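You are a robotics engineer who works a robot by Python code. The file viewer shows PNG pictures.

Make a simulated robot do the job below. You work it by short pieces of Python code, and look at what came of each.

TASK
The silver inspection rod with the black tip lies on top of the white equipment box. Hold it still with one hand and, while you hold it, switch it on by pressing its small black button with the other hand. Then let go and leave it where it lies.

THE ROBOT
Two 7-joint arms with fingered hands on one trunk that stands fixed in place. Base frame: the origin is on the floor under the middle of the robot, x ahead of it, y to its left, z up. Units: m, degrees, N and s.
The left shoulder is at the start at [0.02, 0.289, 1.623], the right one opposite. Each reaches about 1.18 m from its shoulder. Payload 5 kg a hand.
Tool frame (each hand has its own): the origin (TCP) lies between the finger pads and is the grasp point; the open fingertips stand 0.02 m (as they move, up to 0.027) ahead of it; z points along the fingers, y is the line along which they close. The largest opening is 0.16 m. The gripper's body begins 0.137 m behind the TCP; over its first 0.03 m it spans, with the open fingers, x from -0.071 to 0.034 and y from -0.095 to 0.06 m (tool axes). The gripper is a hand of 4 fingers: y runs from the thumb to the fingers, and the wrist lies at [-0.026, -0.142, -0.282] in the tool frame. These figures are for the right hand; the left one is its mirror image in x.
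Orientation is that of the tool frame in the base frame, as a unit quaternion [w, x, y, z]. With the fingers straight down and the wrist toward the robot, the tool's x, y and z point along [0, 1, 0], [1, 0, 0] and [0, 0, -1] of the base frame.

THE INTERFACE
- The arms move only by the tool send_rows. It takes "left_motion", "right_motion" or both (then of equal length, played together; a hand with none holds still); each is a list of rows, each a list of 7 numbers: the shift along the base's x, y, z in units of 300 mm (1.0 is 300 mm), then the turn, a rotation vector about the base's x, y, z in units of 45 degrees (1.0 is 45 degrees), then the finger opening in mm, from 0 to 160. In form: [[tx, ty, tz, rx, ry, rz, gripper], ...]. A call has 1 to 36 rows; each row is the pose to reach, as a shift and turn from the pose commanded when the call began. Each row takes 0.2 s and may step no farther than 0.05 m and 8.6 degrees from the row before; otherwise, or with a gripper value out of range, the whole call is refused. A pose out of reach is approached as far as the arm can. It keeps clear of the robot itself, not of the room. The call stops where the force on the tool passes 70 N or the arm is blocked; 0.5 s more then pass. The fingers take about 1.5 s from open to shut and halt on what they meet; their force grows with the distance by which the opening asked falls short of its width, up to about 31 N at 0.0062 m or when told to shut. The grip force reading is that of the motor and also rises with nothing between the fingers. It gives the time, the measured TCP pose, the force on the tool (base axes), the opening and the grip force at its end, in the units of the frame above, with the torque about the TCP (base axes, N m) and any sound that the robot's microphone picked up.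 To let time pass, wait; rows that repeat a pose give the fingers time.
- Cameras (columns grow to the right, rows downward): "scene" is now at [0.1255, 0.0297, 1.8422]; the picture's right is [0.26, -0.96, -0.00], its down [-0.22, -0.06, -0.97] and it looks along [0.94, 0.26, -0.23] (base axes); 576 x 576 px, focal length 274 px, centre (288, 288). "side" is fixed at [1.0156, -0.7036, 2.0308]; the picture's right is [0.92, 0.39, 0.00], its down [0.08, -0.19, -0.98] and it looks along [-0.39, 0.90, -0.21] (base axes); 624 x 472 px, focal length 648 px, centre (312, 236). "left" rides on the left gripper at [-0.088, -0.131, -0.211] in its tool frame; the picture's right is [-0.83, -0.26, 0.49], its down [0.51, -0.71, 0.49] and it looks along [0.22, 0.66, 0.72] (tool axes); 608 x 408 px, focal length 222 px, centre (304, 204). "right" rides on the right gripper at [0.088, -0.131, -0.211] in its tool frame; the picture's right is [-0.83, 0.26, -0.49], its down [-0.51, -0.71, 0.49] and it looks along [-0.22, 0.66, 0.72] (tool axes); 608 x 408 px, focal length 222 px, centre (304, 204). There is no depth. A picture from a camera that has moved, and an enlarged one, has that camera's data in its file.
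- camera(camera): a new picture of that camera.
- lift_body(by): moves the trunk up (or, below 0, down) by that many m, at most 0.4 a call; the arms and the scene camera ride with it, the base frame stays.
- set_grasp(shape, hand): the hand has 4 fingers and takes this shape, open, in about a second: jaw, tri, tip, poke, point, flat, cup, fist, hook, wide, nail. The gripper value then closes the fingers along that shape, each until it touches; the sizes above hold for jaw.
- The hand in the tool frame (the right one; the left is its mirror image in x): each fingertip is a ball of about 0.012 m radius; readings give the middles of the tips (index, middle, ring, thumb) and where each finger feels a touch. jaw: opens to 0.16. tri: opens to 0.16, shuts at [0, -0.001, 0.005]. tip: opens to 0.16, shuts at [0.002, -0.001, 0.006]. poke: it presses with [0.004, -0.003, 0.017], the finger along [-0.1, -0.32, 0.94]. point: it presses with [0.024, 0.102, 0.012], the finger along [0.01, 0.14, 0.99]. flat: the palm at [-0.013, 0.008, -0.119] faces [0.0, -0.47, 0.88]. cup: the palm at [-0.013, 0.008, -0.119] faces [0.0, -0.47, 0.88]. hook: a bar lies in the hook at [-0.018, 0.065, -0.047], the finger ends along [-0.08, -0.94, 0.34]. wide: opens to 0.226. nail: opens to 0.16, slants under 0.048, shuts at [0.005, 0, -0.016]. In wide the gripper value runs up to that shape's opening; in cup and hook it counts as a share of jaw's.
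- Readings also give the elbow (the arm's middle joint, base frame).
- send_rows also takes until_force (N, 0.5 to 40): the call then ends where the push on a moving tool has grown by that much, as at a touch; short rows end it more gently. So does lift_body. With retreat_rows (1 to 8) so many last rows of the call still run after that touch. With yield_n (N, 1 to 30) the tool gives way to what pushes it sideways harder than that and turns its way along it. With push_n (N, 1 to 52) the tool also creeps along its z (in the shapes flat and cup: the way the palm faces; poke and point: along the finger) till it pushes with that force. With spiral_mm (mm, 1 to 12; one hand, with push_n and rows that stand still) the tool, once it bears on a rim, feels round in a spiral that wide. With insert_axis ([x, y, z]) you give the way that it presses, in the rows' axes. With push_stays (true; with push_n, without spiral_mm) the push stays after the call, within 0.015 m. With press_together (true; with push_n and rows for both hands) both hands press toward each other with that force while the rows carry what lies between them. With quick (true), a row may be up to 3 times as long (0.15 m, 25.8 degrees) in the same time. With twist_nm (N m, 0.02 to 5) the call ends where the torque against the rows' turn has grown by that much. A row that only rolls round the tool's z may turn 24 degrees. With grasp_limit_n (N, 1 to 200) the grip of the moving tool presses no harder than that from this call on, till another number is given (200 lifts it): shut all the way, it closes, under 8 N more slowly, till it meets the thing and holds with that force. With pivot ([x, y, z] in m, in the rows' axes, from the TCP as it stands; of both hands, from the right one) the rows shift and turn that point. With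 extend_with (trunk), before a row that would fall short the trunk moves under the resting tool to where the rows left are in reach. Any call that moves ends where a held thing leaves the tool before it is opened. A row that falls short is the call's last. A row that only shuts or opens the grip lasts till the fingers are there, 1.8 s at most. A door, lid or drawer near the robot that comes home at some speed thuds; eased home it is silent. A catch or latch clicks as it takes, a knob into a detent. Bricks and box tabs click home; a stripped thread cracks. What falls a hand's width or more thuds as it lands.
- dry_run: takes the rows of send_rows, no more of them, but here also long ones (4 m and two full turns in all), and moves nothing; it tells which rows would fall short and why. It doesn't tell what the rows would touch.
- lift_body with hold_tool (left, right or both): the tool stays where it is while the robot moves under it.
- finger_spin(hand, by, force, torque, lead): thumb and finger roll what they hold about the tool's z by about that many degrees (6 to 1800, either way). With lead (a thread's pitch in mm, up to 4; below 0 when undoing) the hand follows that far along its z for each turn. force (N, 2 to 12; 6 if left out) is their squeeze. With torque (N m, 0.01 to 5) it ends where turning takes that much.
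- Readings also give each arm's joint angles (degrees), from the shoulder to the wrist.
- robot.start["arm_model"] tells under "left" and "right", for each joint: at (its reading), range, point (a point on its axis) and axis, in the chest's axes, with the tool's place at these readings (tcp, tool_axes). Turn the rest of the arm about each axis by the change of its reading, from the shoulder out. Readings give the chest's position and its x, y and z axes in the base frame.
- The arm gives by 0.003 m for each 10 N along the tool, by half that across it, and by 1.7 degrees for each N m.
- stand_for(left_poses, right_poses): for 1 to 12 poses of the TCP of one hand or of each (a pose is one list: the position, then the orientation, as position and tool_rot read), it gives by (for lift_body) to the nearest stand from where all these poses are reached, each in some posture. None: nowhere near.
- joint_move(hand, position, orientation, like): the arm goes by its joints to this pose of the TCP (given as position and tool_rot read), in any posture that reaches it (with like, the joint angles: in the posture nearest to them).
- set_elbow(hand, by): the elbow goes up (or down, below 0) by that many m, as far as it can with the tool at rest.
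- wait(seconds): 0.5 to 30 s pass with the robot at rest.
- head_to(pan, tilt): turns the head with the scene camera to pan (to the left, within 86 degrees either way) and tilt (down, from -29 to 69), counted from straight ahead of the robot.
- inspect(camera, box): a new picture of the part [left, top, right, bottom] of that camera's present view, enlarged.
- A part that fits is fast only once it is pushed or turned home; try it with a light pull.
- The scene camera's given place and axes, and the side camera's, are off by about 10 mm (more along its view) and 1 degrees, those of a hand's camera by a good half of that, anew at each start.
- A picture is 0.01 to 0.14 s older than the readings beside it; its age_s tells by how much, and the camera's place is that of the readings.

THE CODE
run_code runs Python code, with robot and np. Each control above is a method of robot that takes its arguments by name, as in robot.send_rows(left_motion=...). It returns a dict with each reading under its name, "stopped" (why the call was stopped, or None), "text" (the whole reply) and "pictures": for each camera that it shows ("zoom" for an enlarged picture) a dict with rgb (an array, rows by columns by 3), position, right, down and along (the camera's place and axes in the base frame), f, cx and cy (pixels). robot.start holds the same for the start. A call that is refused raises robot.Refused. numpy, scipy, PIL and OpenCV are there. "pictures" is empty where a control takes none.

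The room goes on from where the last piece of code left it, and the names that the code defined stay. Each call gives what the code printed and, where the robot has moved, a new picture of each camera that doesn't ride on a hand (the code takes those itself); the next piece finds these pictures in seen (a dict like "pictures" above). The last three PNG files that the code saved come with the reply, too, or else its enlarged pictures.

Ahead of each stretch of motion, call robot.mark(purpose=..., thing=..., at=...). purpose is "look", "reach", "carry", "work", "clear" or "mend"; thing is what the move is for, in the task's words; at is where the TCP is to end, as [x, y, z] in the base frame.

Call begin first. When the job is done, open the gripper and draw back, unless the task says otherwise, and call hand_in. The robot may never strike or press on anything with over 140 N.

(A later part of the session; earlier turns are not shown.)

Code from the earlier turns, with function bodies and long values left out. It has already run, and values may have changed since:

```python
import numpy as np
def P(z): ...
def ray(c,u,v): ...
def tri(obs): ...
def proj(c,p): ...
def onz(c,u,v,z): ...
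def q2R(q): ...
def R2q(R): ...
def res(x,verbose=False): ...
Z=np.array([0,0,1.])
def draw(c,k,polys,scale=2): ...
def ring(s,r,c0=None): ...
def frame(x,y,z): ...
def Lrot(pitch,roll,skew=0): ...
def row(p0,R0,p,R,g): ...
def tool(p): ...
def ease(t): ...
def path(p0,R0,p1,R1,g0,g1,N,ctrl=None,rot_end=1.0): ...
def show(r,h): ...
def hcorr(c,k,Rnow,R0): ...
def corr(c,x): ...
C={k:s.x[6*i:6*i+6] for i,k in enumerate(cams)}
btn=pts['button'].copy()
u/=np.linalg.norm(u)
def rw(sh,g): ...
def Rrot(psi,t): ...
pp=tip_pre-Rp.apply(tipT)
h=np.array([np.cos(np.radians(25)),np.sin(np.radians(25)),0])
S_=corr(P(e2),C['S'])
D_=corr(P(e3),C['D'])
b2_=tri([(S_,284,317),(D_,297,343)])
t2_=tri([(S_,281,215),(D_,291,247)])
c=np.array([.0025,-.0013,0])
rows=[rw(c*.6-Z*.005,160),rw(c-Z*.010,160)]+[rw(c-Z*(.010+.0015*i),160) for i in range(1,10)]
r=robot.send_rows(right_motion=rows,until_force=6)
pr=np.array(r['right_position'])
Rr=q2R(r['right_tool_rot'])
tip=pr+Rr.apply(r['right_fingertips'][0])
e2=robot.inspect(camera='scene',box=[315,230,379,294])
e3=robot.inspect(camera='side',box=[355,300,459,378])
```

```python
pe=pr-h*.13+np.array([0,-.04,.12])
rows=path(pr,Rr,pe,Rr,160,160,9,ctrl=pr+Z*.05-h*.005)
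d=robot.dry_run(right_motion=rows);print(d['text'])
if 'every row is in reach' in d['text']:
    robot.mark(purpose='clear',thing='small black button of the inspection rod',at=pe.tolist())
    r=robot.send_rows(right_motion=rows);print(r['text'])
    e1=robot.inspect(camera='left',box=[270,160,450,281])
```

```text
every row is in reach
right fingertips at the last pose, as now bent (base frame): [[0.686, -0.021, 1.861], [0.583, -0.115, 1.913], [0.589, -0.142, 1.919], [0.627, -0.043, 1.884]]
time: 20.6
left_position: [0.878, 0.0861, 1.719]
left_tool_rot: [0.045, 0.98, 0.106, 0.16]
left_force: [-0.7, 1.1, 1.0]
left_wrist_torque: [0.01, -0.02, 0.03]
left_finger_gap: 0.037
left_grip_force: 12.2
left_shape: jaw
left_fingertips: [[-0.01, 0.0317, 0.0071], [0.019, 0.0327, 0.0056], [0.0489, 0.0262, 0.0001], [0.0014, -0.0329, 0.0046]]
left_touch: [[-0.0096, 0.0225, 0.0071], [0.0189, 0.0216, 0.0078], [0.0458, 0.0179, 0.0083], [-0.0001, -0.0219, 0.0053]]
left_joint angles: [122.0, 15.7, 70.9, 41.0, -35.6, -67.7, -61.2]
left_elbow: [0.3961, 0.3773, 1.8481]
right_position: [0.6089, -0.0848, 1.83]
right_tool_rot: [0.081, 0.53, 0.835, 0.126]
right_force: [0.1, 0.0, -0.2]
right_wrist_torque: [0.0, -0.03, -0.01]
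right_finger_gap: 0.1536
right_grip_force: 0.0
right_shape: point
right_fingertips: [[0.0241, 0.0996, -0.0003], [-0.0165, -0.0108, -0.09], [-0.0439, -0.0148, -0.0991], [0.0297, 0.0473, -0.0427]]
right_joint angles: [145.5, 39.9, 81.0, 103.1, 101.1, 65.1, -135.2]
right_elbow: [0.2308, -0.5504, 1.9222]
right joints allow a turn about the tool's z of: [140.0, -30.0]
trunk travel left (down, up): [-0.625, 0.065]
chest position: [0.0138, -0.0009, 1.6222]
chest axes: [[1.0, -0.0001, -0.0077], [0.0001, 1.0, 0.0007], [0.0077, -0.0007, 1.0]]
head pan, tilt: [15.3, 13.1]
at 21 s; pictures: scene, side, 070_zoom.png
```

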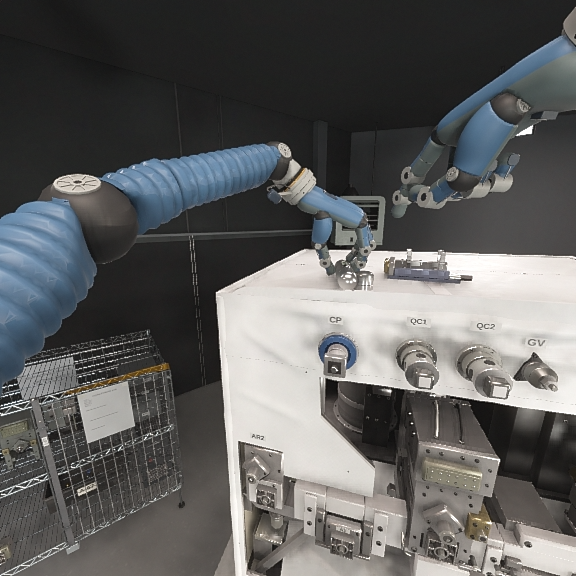

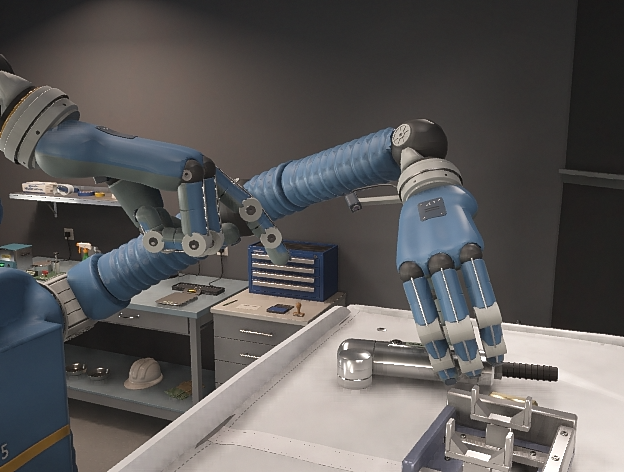

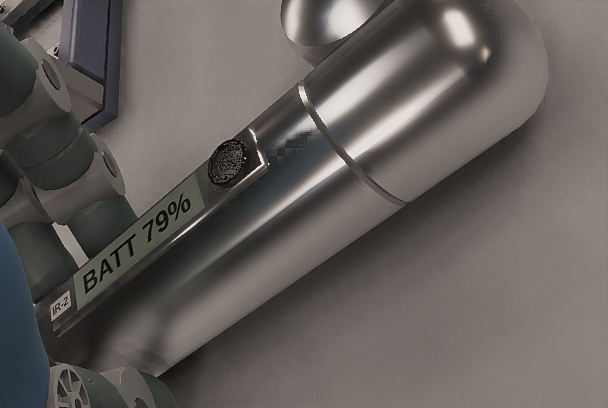

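```python
pn=np.array(r['left_position']);Rn=q2R(r['left_tool_rot'])
pe=np.array([0.75,0.22,1.86])
mv=path(pn,Rn,pe,Rn,80,120,11,ctrl=pn-Rn.apply([0,0,.13]))
for i in range(4): mv[i][6]=80.
rows=[rw([0,0,0],80)]+mv
for rr in rows: print((pn+np.array(rr[:3])*.3).round(3),round(rr[6]))
d=robot.dry_run(left_motion=rows);print(d['text'])
if 'every row is in reach' in d['text']:
    robot.mark(purpose='clear',thing='silver inspection rod',at=pe.tolist())
    r=robot.send_rows(left_motion=rows);print(r['text'])
    f1=robot.inspect(camera='side',box=[320,300,580,440])
    f2=robot.inspect(camera='side',box=[370,320,480,390])
    Lc=robot.camera(camera='left')['pictures']['left']
    uv=proj(Lc,btn+u*.03);print(uv)
    f3=robot.inspect(camera='left',box=[int(uv[0]-75),int(uv[1]-50),int(uv[0]+75),int(uv[1]+50)])
```

```text
[0.878 0.086 1.719] 80
[0.876 0.086 1.725] 80
[0.87  0.088 1.74 ] 80
[0.861 0.093 1.76 ] 80
[0.849 0.101 1.783] 80
[0.833 0.115 1.806] 97
[0.816 0.133 1.825] 103
[0.798 0.155 1.84 ] 108
[0.78  0.178 1.85 ] 113
[0.765 0.199 1.856] 117
[0.754 0.214 1.859] 119
[0.75 0.22 1.86] 120
every row is in reach
left fingertips at the last pose, as now bent (base frame): [[0.748, 0.186, 1.854], [0.775, 0.191, 1.864], [0.799, 0.205, 1.878], [0.745, 0.251, 1.851]]
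time: 25.6
left_position: [0.7485, 0.2207, 1.8583]
left_tool_rot: [0.045, 0.98, 0.106, 0.16]
left_force: [-0.3, 0.4, -0.5]
left_wrist_torque: [0.0, -0.01, -0.02]
left_finger_gap: 0.1229
left_grip_force: 0.1
left_shape: jaw
left_fingertips: [[-0.0107, 0.0711, 0.0057], [0.0197, 0.0721, 0.0074], [0.0492, 0.0728, 0.0005], [0.0003, -0.074, 0.0045]]
left_joint angles: [137.1, 30.8, 70.5, 53.4, -34.6, -78.5, -56.8]
left_elbow: [0.3029, 0.4913, 1.91]
right_position: [0.6102, -0.0825, 1.8308]
right_tool_rot: [0.081, 0.53, 0.835, 0.125]
right_force: [-1.5, 0.0, -0.3]
right_wrist_torque: [-0.06, 0.01, 0.02]
right_finger_gap: 0.1536
right_grip_force: 0.1
right_shape: point
right_fingertips: [[0.0241, 0.0996, -0.0003], [-0.0165, -0.0108, -0.09], [-0.0439, -0.0148, -0.0991], [0.0297, 0.0473, -0.0427]]
right_joint angles: [145.4, 39.8, 81.0, 102.9, 101.1, 65.1, -135.4]
right_elbow: [0.2324, -0.5491, 1.9218]
left joints allow a turn about the tool's z of: [20.0, -180.0]
trunk travel left (down, up): [-0.625, 0.065]
chest position: [0.0117, -0.0002, 1.6229]
chest axes: [[1.0, 0.0001, -0.0071], [-0.0001, 1.0, -0.0004], [0.0071, 0.0004, 1.0]]
head pan, tilt: [15.3, 13.1]
[315.83760023 220.4233487 ]
at 26 s; pictures: scene, side, 074_zoom.png, 075_zoom.png, 077_zoom.png
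```

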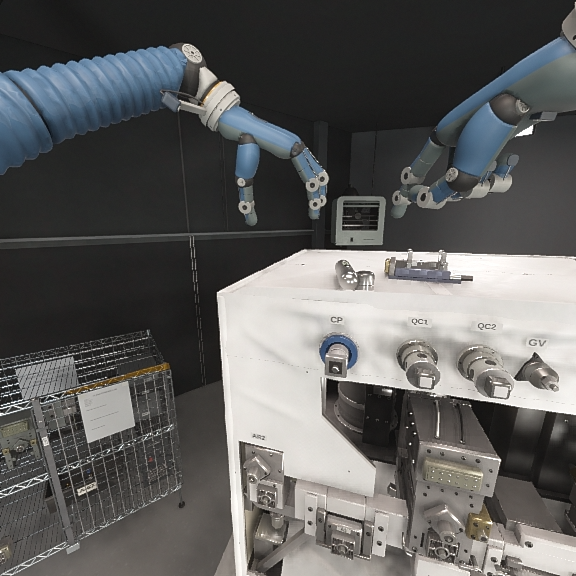

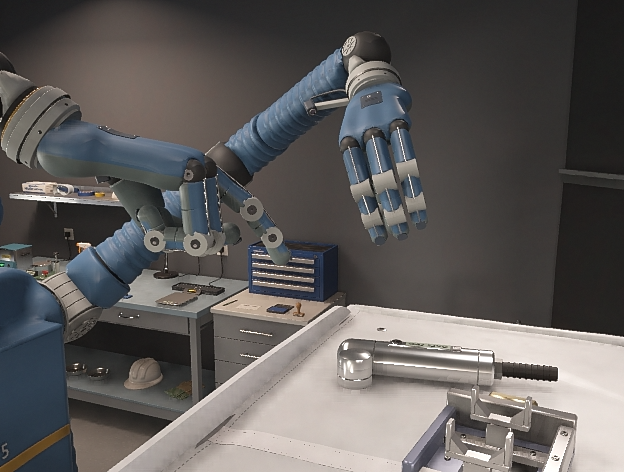

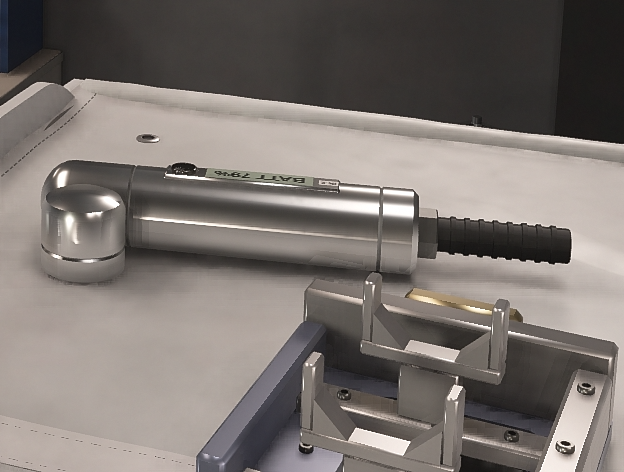

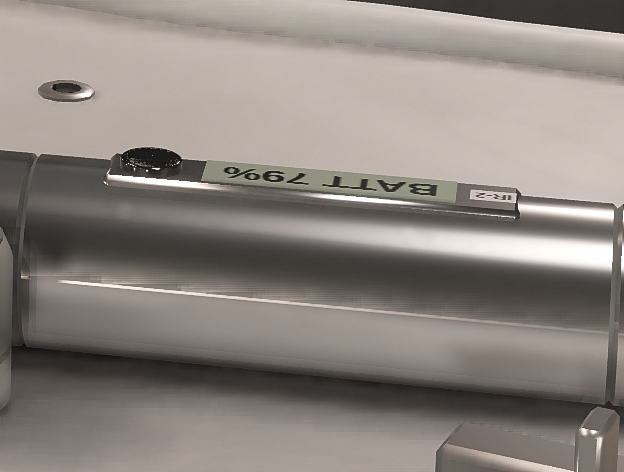

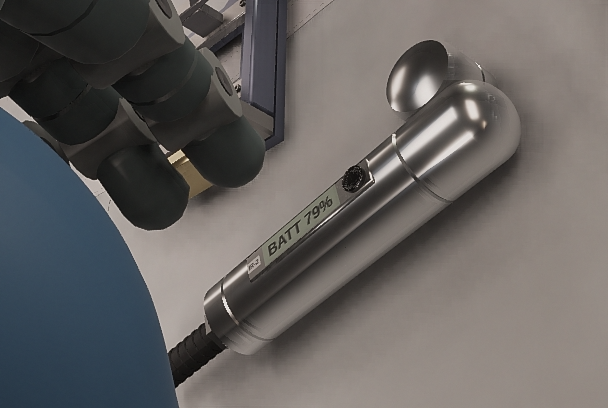

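Request:
hand_in()

```text
Handed in.
```

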